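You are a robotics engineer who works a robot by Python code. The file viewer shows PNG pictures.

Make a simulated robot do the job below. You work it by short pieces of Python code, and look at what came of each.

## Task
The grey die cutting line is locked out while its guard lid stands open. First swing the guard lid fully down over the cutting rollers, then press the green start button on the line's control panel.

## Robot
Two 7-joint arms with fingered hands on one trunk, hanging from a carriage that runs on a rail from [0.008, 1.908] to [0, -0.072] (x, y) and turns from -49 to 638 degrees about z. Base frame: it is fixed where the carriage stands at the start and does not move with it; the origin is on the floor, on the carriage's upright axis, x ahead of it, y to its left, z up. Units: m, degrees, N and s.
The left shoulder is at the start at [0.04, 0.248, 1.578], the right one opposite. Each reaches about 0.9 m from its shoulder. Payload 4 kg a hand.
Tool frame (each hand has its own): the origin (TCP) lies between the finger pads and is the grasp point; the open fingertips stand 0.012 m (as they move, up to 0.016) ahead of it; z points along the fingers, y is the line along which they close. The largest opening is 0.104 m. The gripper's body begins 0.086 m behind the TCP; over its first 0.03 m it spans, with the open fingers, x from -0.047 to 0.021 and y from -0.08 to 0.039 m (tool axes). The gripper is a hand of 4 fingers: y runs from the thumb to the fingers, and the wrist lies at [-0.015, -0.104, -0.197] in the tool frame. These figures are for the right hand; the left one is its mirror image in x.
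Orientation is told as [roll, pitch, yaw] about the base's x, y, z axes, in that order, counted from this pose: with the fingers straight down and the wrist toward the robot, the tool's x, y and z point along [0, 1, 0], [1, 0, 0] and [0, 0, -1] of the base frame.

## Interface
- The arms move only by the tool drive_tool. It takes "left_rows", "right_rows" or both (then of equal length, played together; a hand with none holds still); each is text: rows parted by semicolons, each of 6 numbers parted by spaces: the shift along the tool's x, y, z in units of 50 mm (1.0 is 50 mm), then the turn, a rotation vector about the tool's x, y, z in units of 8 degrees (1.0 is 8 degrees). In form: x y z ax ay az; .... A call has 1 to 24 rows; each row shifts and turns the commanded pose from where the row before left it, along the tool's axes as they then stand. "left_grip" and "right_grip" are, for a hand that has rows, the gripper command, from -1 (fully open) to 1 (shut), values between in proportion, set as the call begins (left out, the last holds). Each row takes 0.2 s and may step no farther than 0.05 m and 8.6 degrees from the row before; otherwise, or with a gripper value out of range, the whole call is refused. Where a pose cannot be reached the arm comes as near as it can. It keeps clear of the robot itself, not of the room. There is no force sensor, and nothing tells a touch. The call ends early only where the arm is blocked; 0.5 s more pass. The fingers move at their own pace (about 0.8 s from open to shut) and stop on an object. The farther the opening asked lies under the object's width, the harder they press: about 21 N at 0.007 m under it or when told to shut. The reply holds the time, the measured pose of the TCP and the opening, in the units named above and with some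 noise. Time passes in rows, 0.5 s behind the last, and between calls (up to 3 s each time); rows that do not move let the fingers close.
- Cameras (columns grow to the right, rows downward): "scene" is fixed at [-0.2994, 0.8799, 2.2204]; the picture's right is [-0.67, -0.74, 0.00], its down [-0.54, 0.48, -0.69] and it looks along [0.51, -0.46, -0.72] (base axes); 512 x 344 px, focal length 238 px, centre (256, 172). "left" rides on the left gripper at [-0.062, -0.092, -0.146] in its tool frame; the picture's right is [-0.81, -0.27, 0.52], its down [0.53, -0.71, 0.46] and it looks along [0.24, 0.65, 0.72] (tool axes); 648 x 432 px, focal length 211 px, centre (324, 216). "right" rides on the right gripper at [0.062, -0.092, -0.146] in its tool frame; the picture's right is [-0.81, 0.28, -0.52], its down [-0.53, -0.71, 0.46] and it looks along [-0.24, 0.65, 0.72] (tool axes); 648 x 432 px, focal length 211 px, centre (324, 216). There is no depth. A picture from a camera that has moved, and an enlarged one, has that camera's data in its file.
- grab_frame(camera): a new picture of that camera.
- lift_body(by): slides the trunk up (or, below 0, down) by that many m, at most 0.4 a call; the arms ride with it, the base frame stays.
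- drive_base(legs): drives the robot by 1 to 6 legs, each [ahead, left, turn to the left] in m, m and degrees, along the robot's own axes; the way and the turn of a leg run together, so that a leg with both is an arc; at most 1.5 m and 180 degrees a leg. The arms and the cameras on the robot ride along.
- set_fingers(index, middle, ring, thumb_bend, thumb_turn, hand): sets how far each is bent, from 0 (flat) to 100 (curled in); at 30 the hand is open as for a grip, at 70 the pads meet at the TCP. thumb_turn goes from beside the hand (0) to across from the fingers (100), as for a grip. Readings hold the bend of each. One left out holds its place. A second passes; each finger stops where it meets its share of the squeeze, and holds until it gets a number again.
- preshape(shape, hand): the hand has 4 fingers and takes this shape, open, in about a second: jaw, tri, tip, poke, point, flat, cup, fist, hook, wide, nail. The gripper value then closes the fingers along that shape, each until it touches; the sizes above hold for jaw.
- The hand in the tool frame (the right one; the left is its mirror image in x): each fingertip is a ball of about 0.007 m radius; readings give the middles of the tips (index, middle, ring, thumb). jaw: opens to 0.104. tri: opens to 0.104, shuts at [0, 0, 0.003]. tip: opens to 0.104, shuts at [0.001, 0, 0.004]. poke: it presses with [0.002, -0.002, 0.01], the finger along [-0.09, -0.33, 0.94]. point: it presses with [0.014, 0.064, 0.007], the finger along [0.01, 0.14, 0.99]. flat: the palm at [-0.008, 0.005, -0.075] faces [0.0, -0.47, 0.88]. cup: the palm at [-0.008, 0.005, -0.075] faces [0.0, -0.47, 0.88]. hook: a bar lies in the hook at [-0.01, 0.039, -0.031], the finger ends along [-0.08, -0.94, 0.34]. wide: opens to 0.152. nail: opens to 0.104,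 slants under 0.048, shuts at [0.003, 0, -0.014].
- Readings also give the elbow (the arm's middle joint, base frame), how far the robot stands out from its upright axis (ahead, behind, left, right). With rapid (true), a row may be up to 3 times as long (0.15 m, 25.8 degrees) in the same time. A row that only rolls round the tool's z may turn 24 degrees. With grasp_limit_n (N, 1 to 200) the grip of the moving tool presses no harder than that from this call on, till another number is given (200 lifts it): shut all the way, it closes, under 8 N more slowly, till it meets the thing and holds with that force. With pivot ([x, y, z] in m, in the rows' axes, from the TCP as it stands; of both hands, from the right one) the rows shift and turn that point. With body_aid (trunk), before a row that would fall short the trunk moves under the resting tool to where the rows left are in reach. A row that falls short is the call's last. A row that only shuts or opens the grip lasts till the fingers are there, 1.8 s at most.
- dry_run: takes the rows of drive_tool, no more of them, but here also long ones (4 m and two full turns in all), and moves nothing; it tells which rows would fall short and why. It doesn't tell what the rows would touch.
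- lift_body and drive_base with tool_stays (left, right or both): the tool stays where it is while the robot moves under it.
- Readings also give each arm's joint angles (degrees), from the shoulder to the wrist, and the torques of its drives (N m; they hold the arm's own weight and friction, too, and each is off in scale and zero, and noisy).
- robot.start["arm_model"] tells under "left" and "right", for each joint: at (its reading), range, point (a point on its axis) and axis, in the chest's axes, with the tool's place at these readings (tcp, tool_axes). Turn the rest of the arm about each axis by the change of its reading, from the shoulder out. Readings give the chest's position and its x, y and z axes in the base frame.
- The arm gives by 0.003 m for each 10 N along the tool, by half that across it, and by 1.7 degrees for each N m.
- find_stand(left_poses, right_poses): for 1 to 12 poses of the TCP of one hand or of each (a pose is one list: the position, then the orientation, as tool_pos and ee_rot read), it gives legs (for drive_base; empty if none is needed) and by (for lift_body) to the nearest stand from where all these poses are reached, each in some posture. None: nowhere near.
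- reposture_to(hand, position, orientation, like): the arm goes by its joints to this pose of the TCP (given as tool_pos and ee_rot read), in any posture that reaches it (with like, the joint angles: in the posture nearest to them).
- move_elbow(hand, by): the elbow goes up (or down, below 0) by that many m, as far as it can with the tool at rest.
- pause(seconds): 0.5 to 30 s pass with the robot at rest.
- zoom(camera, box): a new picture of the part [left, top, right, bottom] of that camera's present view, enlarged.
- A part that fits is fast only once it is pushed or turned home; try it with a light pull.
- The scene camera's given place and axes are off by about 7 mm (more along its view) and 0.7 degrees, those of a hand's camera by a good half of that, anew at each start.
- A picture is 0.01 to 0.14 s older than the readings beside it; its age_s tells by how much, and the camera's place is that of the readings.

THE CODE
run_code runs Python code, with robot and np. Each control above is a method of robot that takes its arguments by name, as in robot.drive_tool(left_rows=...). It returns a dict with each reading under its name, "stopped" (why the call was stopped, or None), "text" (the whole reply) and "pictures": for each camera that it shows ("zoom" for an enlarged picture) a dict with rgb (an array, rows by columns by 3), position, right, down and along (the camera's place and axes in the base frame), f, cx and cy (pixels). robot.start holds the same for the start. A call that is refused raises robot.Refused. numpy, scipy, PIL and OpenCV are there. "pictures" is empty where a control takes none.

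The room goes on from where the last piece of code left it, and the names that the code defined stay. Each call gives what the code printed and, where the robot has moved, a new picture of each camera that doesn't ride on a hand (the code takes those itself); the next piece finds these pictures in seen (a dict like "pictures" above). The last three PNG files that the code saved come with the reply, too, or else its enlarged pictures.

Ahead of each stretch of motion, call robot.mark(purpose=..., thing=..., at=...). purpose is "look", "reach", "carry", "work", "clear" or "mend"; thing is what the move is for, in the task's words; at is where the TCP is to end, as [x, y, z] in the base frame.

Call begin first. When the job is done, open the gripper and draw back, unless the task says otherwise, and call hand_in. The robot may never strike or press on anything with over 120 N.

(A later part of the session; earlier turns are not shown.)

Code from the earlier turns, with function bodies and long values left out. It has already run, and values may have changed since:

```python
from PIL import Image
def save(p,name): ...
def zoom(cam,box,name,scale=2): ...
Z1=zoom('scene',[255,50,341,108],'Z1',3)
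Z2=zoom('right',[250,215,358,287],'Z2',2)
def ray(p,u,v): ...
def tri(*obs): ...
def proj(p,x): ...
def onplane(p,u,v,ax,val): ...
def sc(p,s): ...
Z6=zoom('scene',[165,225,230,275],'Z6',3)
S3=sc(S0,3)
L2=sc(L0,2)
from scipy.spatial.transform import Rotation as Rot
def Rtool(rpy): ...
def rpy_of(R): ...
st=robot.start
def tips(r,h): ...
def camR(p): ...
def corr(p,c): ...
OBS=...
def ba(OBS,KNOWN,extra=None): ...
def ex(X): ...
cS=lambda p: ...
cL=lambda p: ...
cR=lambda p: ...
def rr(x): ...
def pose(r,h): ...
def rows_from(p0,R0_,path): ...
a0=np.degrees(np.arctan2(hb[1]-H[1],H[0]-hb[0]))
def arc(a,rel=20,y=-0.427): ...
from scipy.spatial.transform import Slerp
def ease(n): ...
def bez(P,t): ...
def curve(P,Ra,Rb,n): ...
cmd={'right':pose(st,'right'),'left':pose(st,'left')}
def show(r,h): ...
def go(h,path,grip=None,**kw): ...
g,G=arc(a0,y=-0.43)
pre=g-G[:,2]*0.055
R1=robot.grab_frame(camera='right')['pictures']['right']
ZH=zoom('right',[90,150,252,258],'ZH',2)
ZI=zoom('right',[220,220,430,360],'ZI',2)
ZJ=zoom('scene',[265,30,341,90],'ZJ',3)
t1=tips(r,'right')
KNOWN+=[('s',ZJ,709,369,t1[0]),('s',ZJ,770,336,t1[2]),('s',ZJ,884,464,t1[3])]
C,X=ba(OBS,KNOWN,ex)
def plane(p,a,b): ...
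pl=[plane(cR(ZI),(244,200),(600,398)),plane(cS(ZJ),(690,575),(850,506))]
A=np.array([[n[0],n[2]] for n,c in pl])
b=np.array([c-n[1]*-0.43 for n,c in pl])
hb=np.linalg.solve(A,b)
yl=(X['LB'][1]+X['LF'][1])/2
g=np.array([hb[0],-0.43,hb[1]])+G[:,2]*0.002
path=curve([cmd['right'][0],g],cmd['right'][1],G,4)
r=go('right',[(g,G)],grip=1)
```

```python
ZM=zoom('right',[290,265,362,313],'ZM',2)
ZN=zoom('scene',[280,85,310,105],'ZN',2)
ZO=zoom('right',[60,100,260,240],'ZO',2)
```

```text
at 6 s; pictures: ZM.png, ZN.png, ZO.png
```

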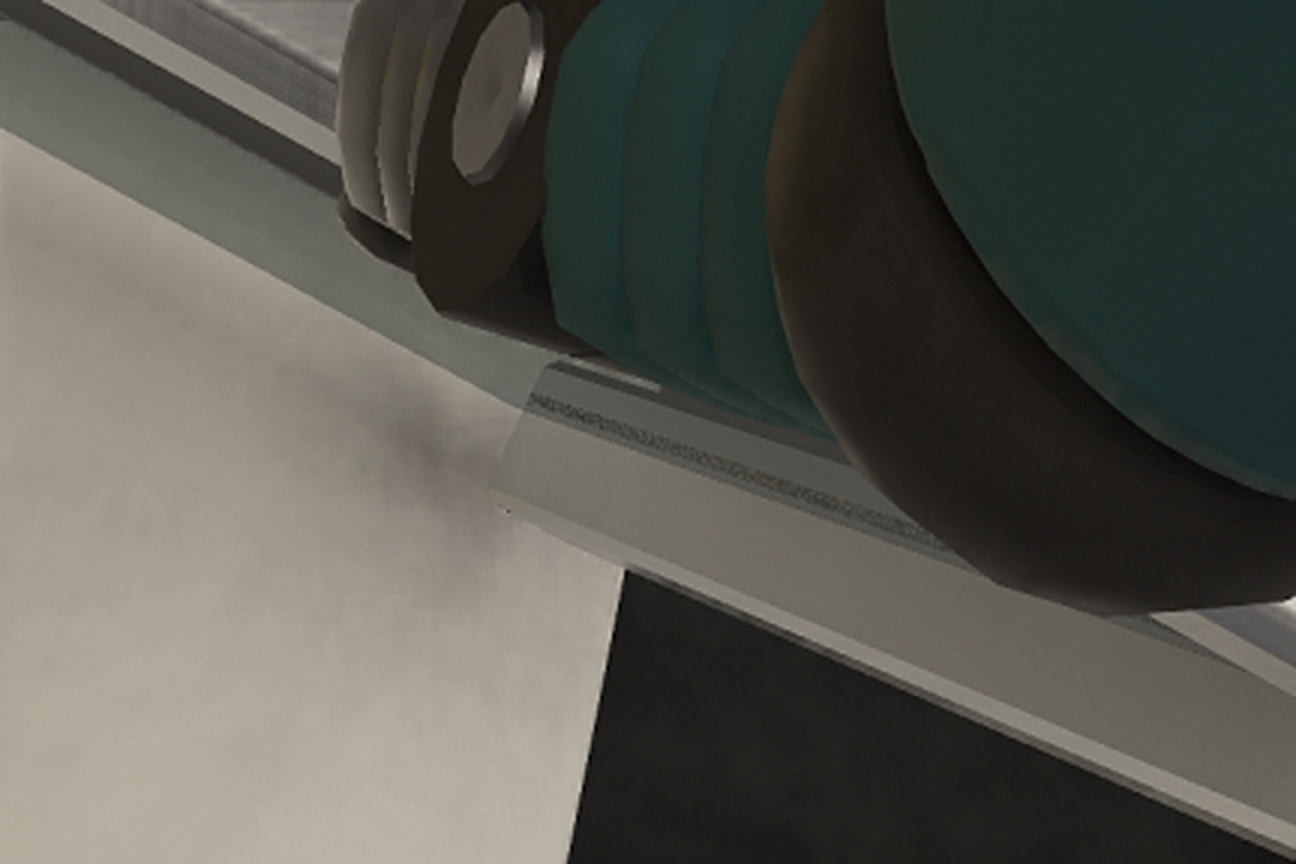

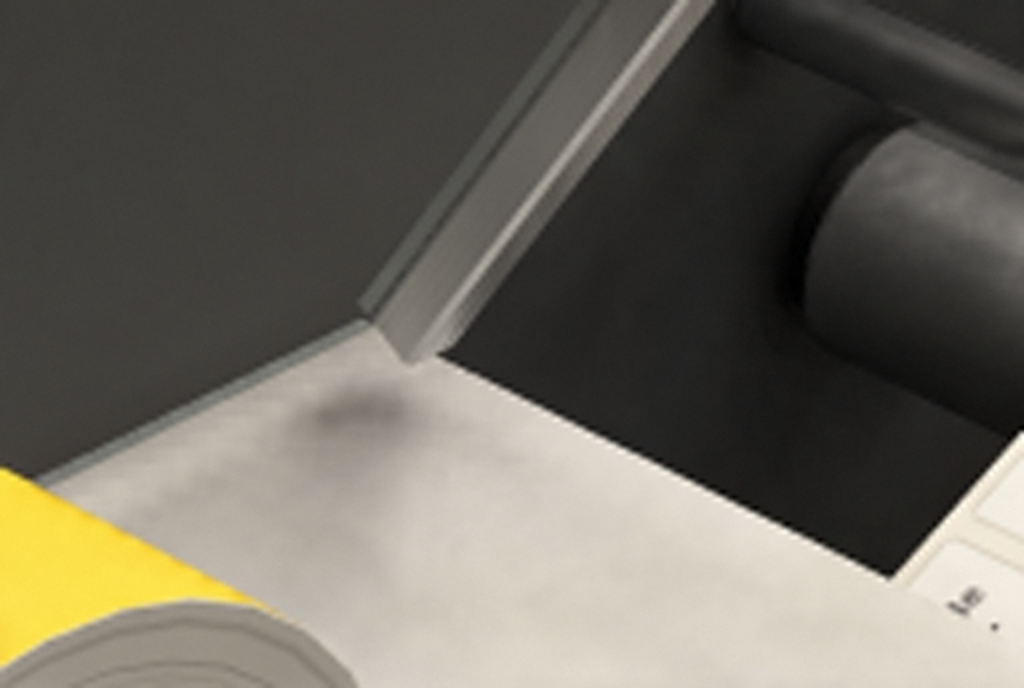

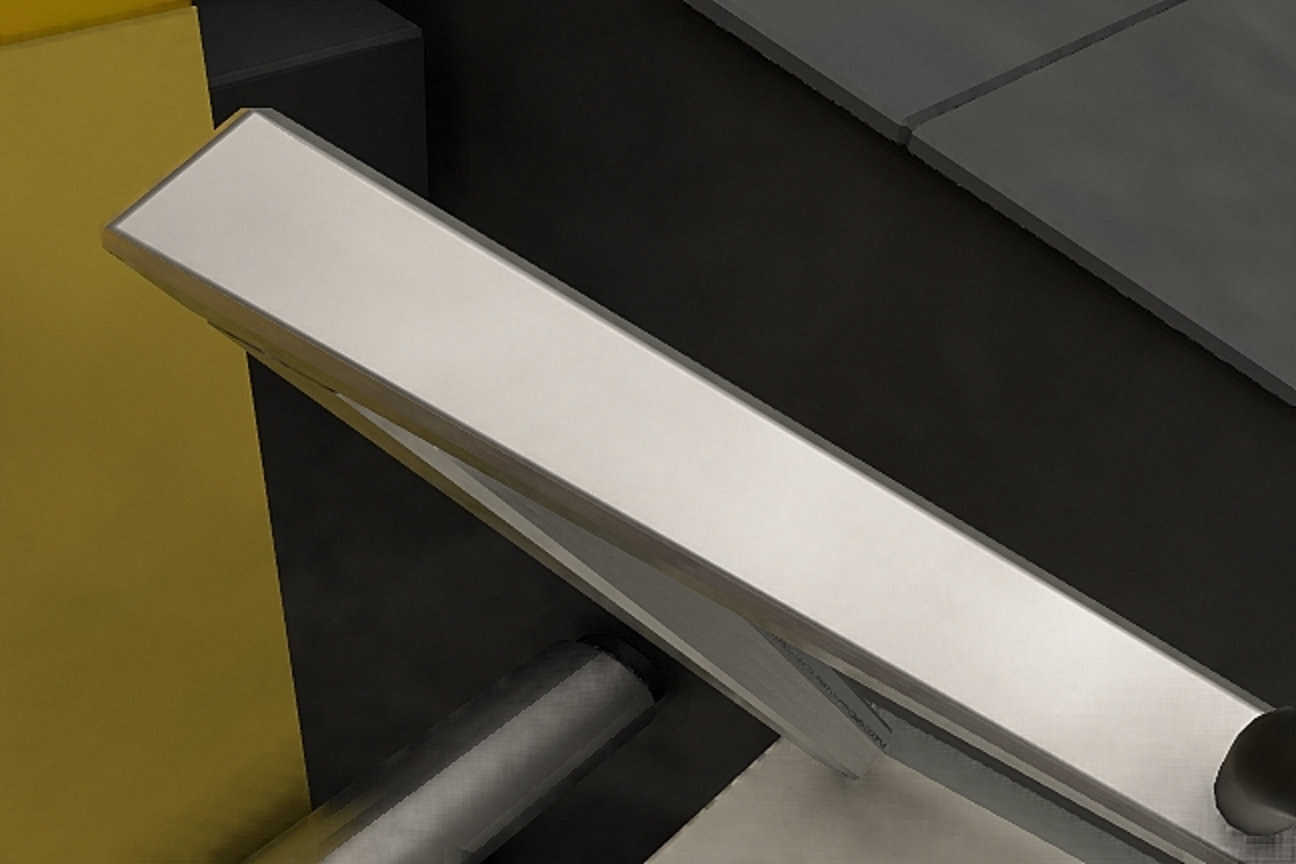

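```python
print('right foot front inner',tri((cS(ZN),408,364),(cR(ZM),494,490)))
print('right foot back inner',tri((cS(ZN),360,302),(cR(ZM),553,362)))
print('left foot front outer',tri((cR(Z2),261,293),(cR(ZO),843,772)))
print('LB',tri((cS(Z1),406,423),(cR(ZO),254,111)),'LF',tri((cS(Z1),440,472),(cR(ZO),112,230)))
```

```text
right foot front inner (array([ 0.9055, -0.6272,  1.1914]), [0.0011, 0.0011])
right foot back inner (array([ 0.925 , -0.6275,  1.2019]), [0.0014, 0.0014])
left foot front outer (array([ 0.9268, -0.2294,  1.1554]), [0.0011, 0.0011])
LB (array([ 0.717 , -0.2261,  1.5631]), [0.0002, 0.0002]) LF (array([ 0.6989, -0.2258,  1.5517]), [0.0001, 0.0001])
at 6 s; pictures: none, as the robot has not moved
```

```python
H=np.array([0.917,1.195])
def swing(p,R,H,degs):
    out=[]
    for d in degs:
        Q=Rot.from_euler('y',-d,degrees=True).as_matrix();h=np.array([H[0],p[1],H[1]])
        out.append((h+Q@(p-h),Q@R))
    return out
pg,Rg=cmd['right']
end=swing(pg,Rg,H,[60])[0];print(end[0],rpy_of(end[1]))
robot.mark(purpose='work',thing='guard lid',at=[float(v) for v in end[0]])
r=go('right',swing(pg,Rg,H,36*ease(12)))
ZP=zoom('scene',[265,50,351,130],'ZP',3)
ZQ=zoom('right',[200,170,440,330],'ZQ',2)
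ZR=zoom('right',[60,100,260,240],'ZR',2)
```

```text
[ 0.4599 -0.43    1.1956] [  0.     -69.6045   0.    ]
stopped None clock 9.4
  tool_pos [0.502, -0.4293, 1.382]
  ee_rot [-0.2, -45.7, 0.4]
  finger_gap 0.004
  bend [67.0, 68.0, 67.0, 67.0, 100.0]
  fingertips [[0.0043, 0.0086, 0.0056], [-0.0109, 0.0104, 0.0035], [-0.0272, 0.0115, 0.0006], [0.0014, -0.0113, 0.002]]
  joint angles [115.3, 111.0, -135.1, 129.8, -25.9, -23.9, 98.7]
  joint torques [3.81, -5.36, 8.11, 2.83, -0.34, -0.21, 0.26]
  elbow [-0.0383, -0.5593, 1.5177]
  chest [0.0001, -0.0006, 1.5787]
at 9 s; pictures: scene, ZP.png, ZQ.png, ZR.png
```

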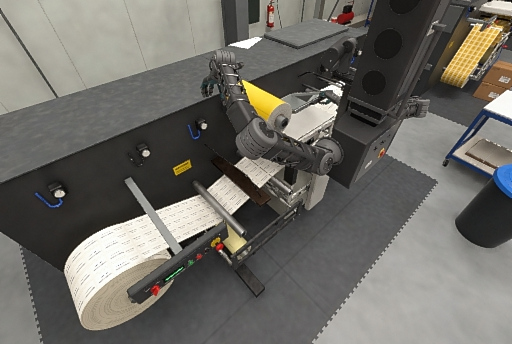

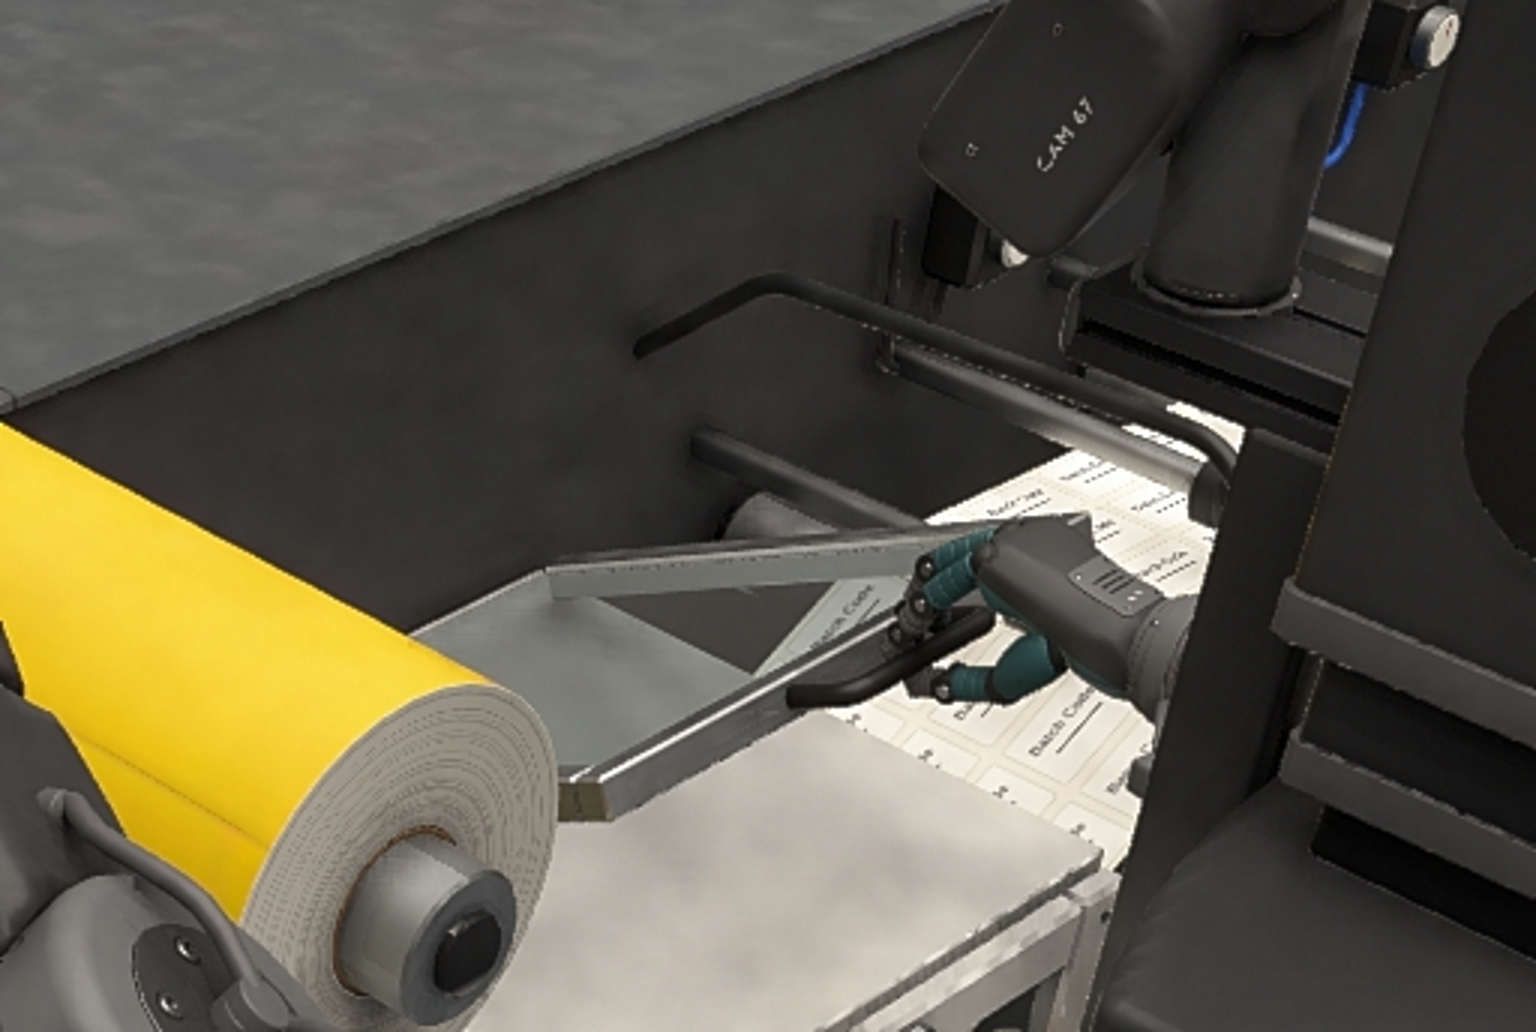

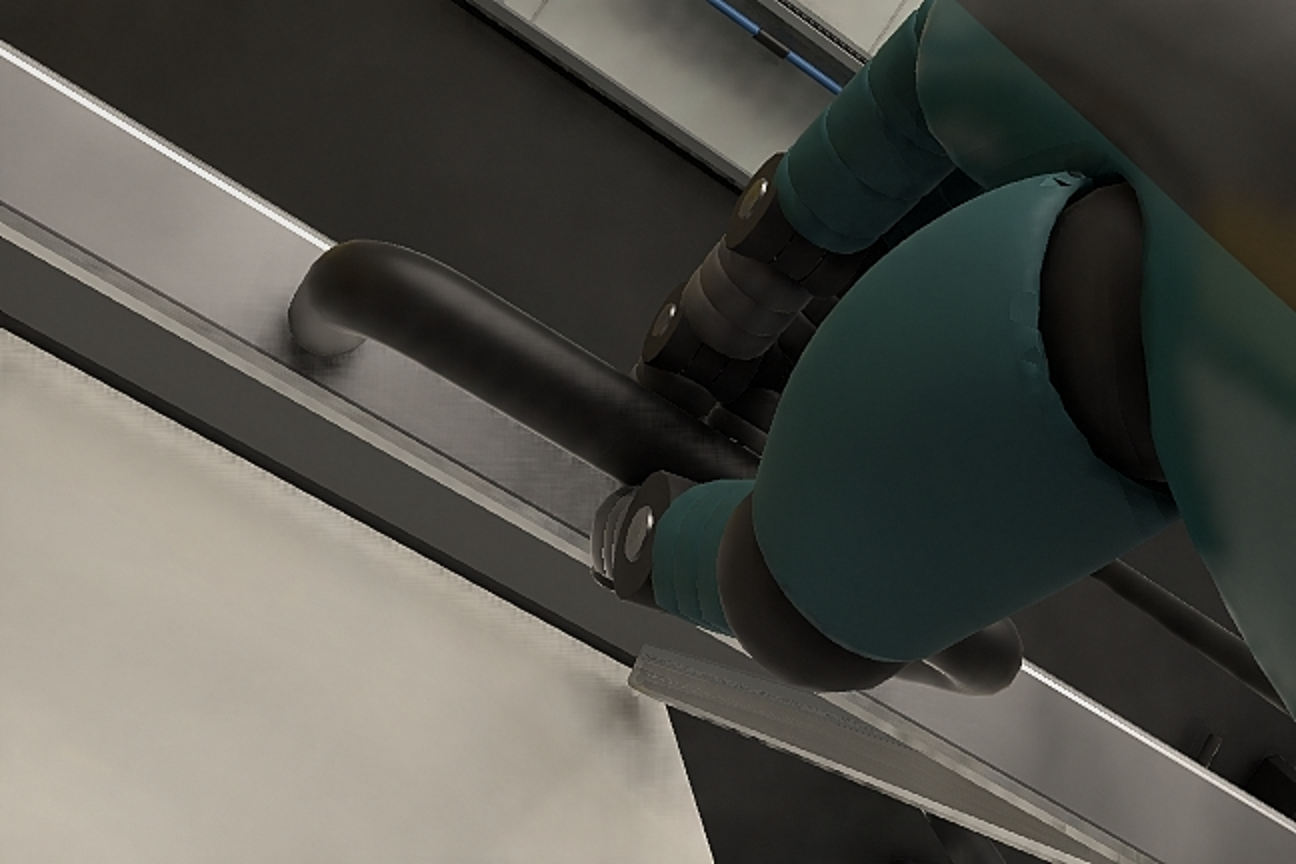

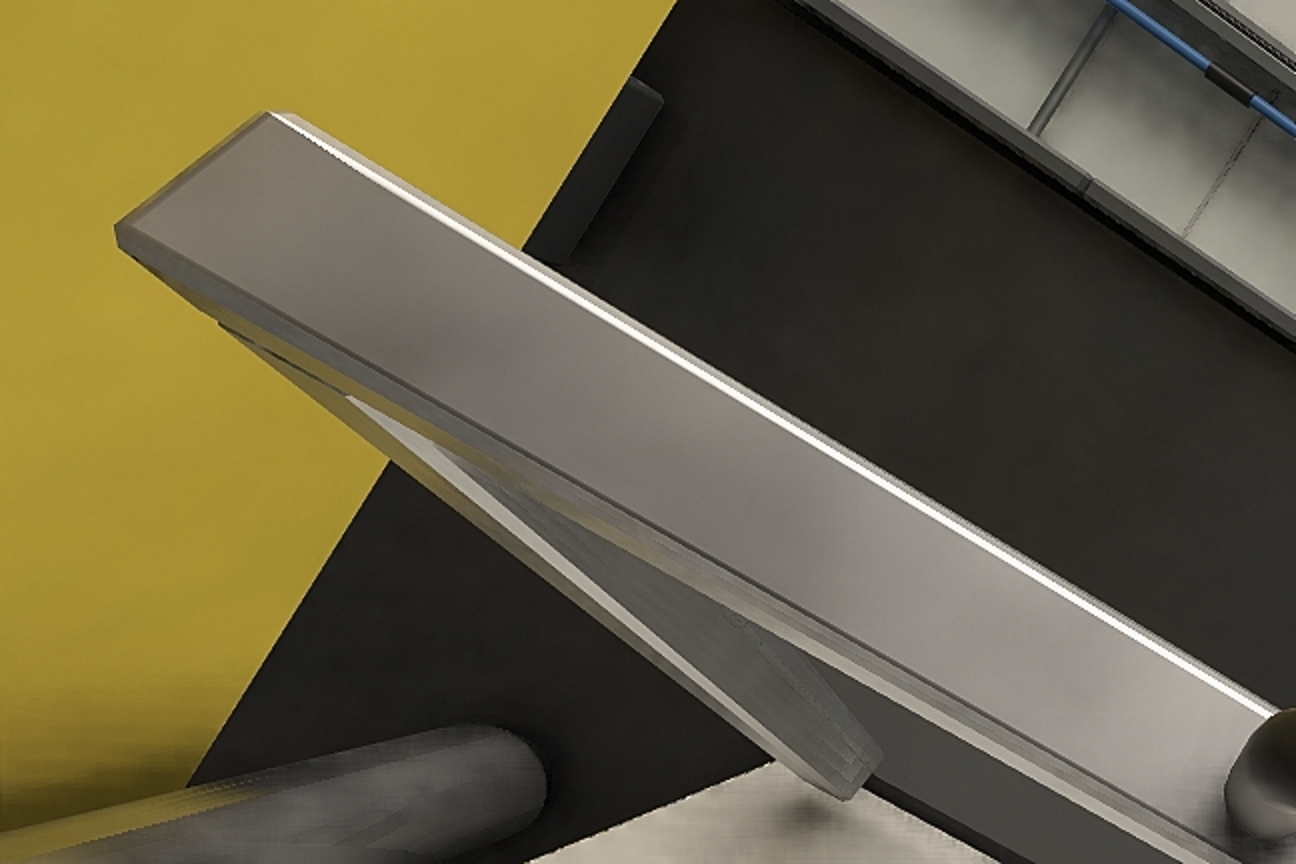

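```python
fb=tri((cS(ZP),553,601),(cR(ZQ),629,683));ft=tri((cS(ZP),547,570),(cR(ZQ),645,647));print(fb,ft)
lb=tri((cS(ZP),603,783),(cR(ZR),272,114));lf=tri((cS(ZP),610,818),(cR(ZR),122,226));print(lb,lf)
top1=(lb[0]+lf[0])[[0,2]]/2;foot1=(fb[0]+ft[0])[[0,2]]/2
top0=np.array([0.708,1.5575]);foot0=np.array([0.9153,1.1966])
an=lambda t,f:np.degrees(np.arctan2(t[1]-f[1],f[0]-t[0]))
print(top1,foot1,an(top0,foot0),an(top1,foot1),np.linalg.norm(top1-foot1))
d=np.radians(an(top0,foot0)-an(top1,foot1));Q=np.array([[np.cos(d),-np.sin(d)],[np.sin(d),np.cos(d)]])
print('hinge',np.linalg.solve(np.eye(2)-Q,foot1-Q@foot0),np.linalg.solve(np.eye(2)-Q,top1-Q@top0))
print(robot.dry_run(right_rows=rows_from(*cmd['right'],swing(pg,Rg,H,36+25*ease(10))))['text'])
```

```text
(array([ 0.906 , -0.6251,  1.1814]), [0.0009, 0.0009]) (array([ 0.914 , -0.6246,  1.2006]), [0.0012, 0.0012])
(array([ 0.5398, -0.2262,  1.376 ]), [0.001, 0.001]) (array([ 0.5318, -0.226 ,  1.3581]), [0.0023, 0.0023])
[0.5358 1.3671] [0.91  1.191] 60.12705503721076 25.198776967898144 0.4135179415811201
hinge [0.9215 1.1854] [0.9246 1.1887]
every row is in reach
right fingertips at the last pose, as now bent (base frame): [[0.468, -0.423, 1.194], [0.467, -0.44, 1.195], [0.464, -0.456, 1.198], [0.459, -0.427, 1.176]]
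at 9 s; pictures: scene
```

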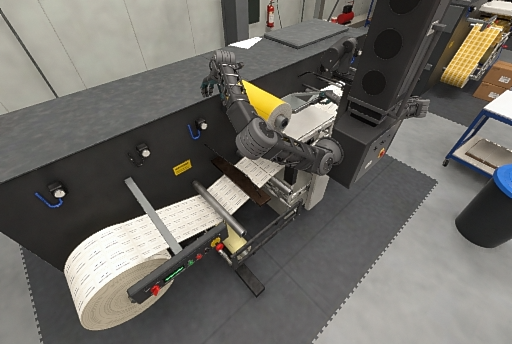

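```python
H=np.array([0.923,1.186])
p1,R1_=cmd['right']
tot=25.5
es=ease(10)
path=[(swing(p1,R1_,H,[tot*e])[0][0],Rot.from_euler('y',-18*e,degrees=True).as_matrix()@R1_) for e in es]
print(path[-1][0],rpy_of(path[-1][1]))
robot.mark(purpose='work',thing='guard lid',at=[float(v) for v in path[-1][0]])
r=go('right',path)
ZS=zoom('scene',[270,80,346,140],'ZS',3)
ZT=zoom('right',[0,80,480,400],'ZT',2)
ZU=zoom('scene',[150,240,220,295],'ZU',2)
```

```text
[ 0.4568 -0.43    1.1802] [  0.     -63.6045   0.    ]
stopped None clock 12.0
  tool_pos [0.4628, -0.4269, 1.1843]
  ee_rot [0.5, -64.0, -0.5]
  finger_gap 0.005
  bend [68.0, 69.0, 66.0, 67.0, 100.0]
  fingertips [[0.003, 0.0098, 0.004], [-0.0109, 0.0083, 0.0048], [-0.0263, 0.0134, 0.0005], [0.0003, -0.0082, 0.0016]]
  joint angles [64.0, 70.3, -135.5, 98.8, -73.6, -86.9, 158.1]
  joint torques [1.71, 6.88, -1.5, 1.57, 0.0, 0.08, 0.07]
  elbow [0.1466, -0.5476, 1.5004]
  chest [0.001, -0.0007, 1.5763]
at 12 s; pictures: scene, ZS.png, ZT.png, ZU.png
```

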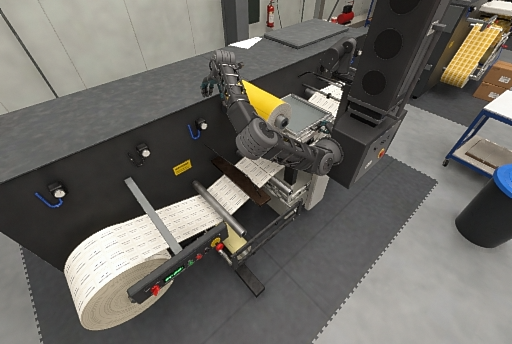

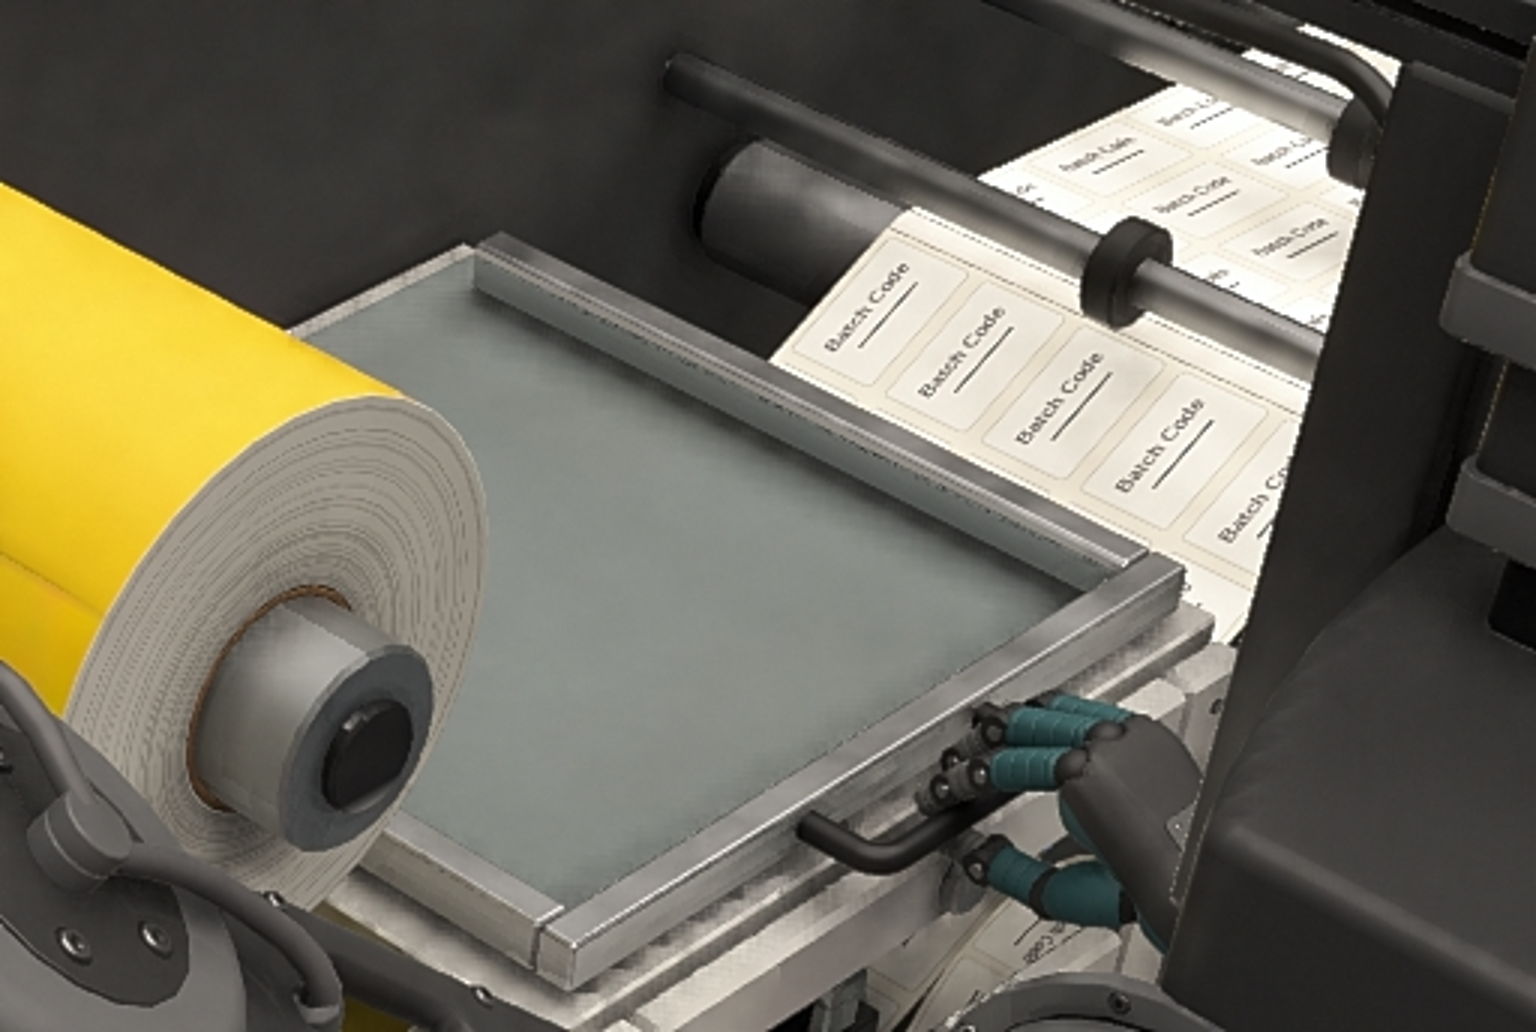

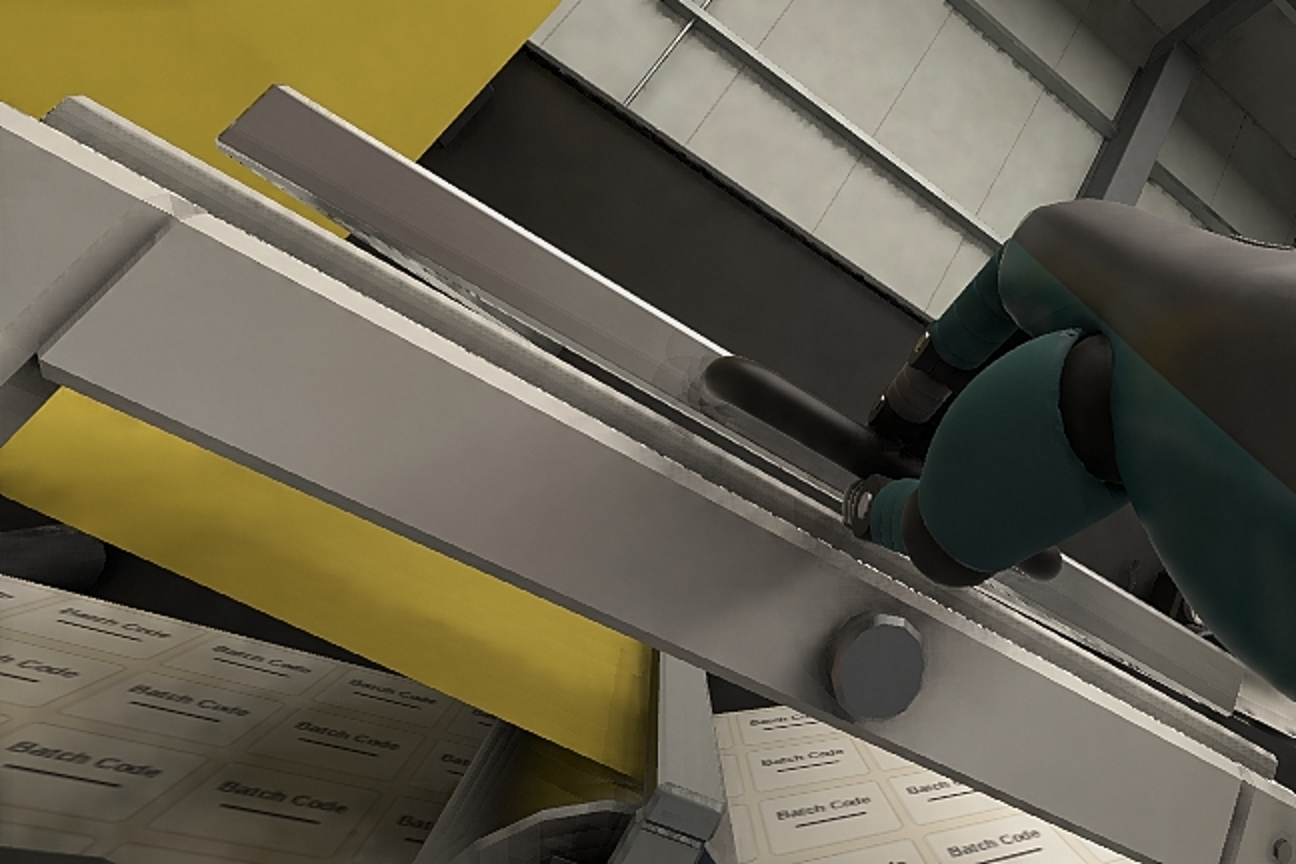

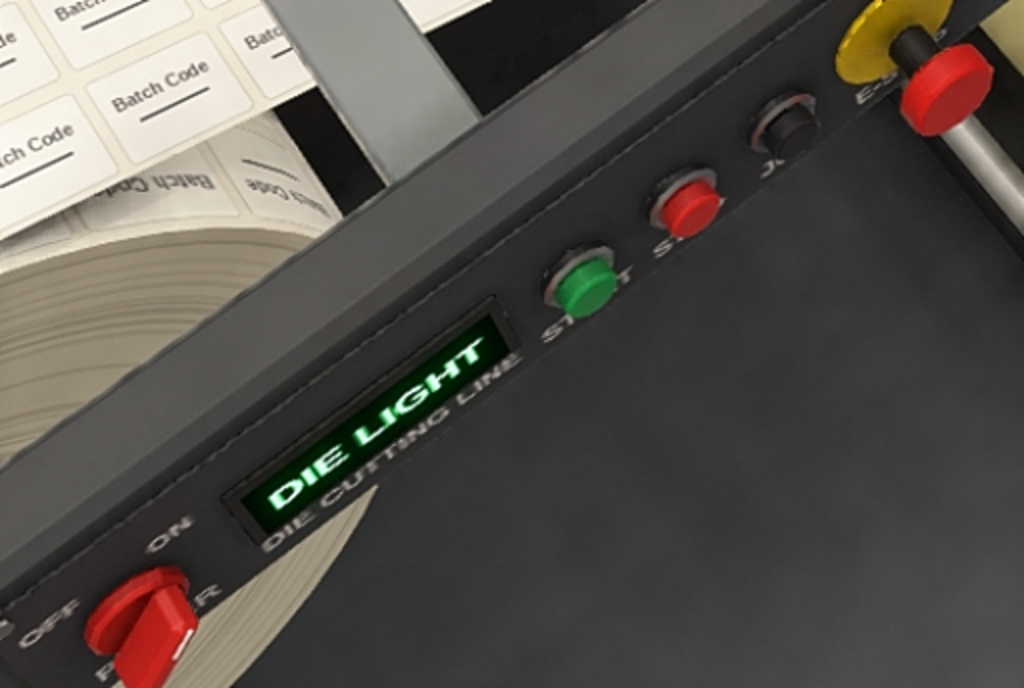

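```python
lb=tri((cS(ZS),574,948),(cR(ZT),274,87));lf=tri((cS(ZS),572,987),(cR(ZT),218,140));print(lb,lf)
print('foot top',onplane(cS(ZS),474,249,1,-0.626),'foot bottom',onplane(cS(ZS),474,286,1,-0.626))
print('front rail, right',onplane(cS(ZS),1183,569,1,-0.642),onplane(cS(ZS),1180,605,1,-0.642))
print('top outer edge of right rail',[onplane(cS(ZS),u,v,1,-0.642) for u,v in ((503,232),(800,376),(1145,549))])
print('top inner edge of right rail',[onplane(cS(ZS),u,v,1,-0.626) for u,v in ((476,248),(1120,567))])
ZV=zoom('right',[40,90,220,210],'ZV',2)
```

```text
(array([ 0.4989, -0.2265,  1.199 ]), [0.0022, 0.0022]) (array([ 0.4976, -0.2276,  1.1788]), [0.0025, 0.0025])
foot top [ 0.914  -0.626   1.1987] foot bottom [ 0.9112 -0.626   1.1796]
front rail, right [ 0.4982 -0.642   1.2023] [ 0.495  -0.642   1.1849]
top outer edge of right rail [array([ 0.9096, -0.642 ,  1.204 ]), array([ 0.7193, -0.642 ,  1.2048]), array([ 0.5191, -0.642 ,  1.2029])]
top inner edge of right rail [array([ 0.9128, -0.626 ,  1.1998]), array([ 0.5204, -0.626 ,  1.1997])]
at 12 s; pictures: ZV.png
```

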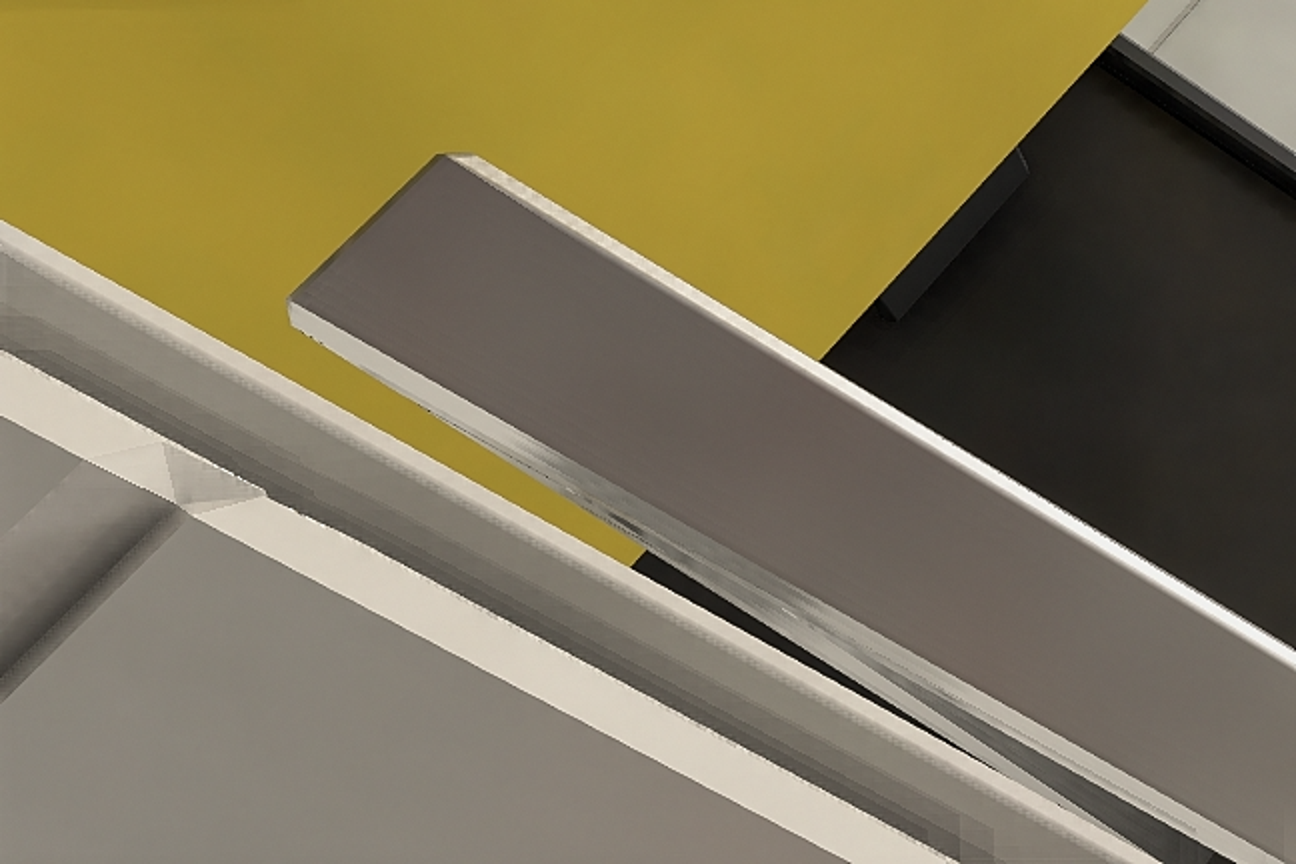

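```python
p2,R2_=cmd['right']
back=np.array([0.36,-0.43,1.30]);Rb=Rtool([0,-50,0])
pathR=curve([p2,p2-R2_[:,2]*0.08,back],R2_,Rb,7)
print(robot.dry_run(right_rows=rows_from(p2,R2_,pathR))['text'])
# panel geometry from the scene camera
ZW=zoom('scene',[120,215,240,315],'ZW',3)
for z in (1.12,1.138,1.15):
    print(z,[onplane(cS(Z6),u,v,2,z) for u,v in ((460,505),(310,610))])
print('support root',[onplane(cS(S3),u,v,0,0.95) for u,v in ((375,543),(393,532))])
# support bar seen by left camera at the start
for (a,b,c,d) in (((565,603),(600,860),(375,543),(522,762)),((593,618),(625,860),(393,532),(547,748))):
    n1,c1=plane(cL(L2),a,b);n2,c2=plane(cS(S3),c,d)
    for x in (0.35,0.6): print(x,np.linalg.solve(np.array([n1[1:],n2[1:]]),[c1-n1[0]*x,c2-n2[0]*x]))
for x in (0.22,0.24,0.26,0.28): print(onplane(cS(Z6),642,790,0,x))
```

```text
every row is in reach
right fingertips at the last pose, as now bent (base frame): [[0.369, -0.426, 1.304], [0.369, -0.44, 1.304], [0.369, -0.456, 1.309], [0.356, -0.429, 1.293]]
1.12 [array([0.3342, 0.79  , 1.12  ]), array([0.3347, 0.8293, 1.12  ])]
1.138 [array([0.3238, 0.7915, 1.138 ]), array([0.3244, 0.8301, 1.138 ])]
1.15 [array([0.3169, 0.7924, 1.15  ]), array([0.3175, 0.8307, 1.15  ])]
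support root [array([0.95  , 0.8265, 1.1372]), array([0.95  , 0.7875, 1.1419])]
0.35 [0.8334 1.1444]
0.6 [0.8305 1.1418]
0.35 [0.7925 1.1462]
0.6 [0.789  1.1259]
[0.22   0.7983 1.172 ]
[0.24   0.7952 1.1316]
[0.26   0.7921 1.0912]
[0.28   0.789  1.0508]
at 12 s; pictures: scene, ZW.png
```

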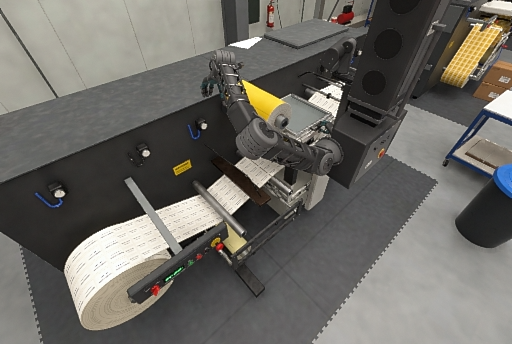

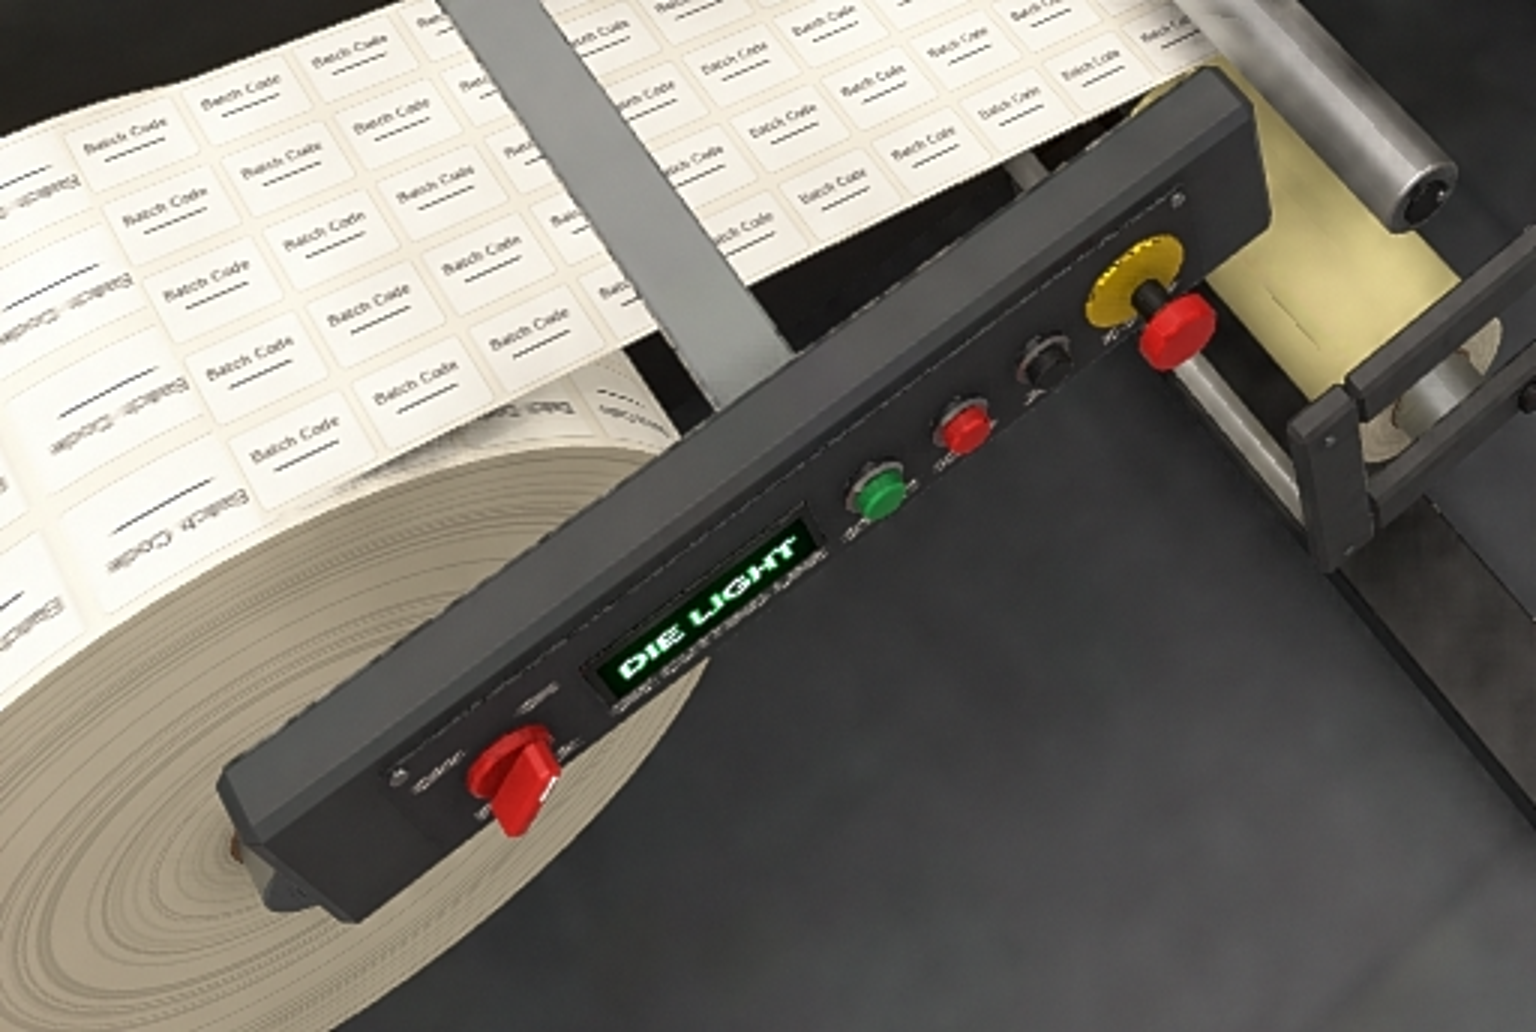

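```python
robot.mark(purpose='clear',thing='guard lid handle',at=[float(v) for v in back])
r=go('right',[(p2,R2_),(p2,R2_)]+pathR,grip=-0.05)
ZS2=zoom('scene',[270,80,346,140],'ZS2',3)
ZU2=zoom('scene',[150,240,220,295],'ZU2',1)
R3=robot.grab_frame(camera='right')['pictures']['right'];Image.fromarray(R3['rgb']).resize((1296,864),Image.LANCZOS).save('R3.png')
```

```text
stopped None clock 15.3
  tool_pos [0.3613, -0.4266, 1.2997]
  ee_rot [-0.1, -50.0, 0.0]
  finger_gap 0.0543
  bend [49.0, 49.0, 49.0, 50.0, 100.0]
  fingertips [[0.0059, 0.035, 0.0044], [-0.0112, 0.0339, 0.0042], [-0.0269, 0.0344, 0.0], [-0.0004, -0.0351, 0.0026]]
  joint angles [57.4, 111.7, -117.9, 134.1, -82.7, -55.2, 149.8]
  joint torques [0.2, 6.16, 4.76, 1.75, -0.42, -1.01, 0.13]
  elbow [-0.0482, -0.5589, 1.619]
  chest [-0.0005, 0.0005, 1.5816]
at 15 s; pictures: scene, ZS2.png, ZU2.png, R3.png
```

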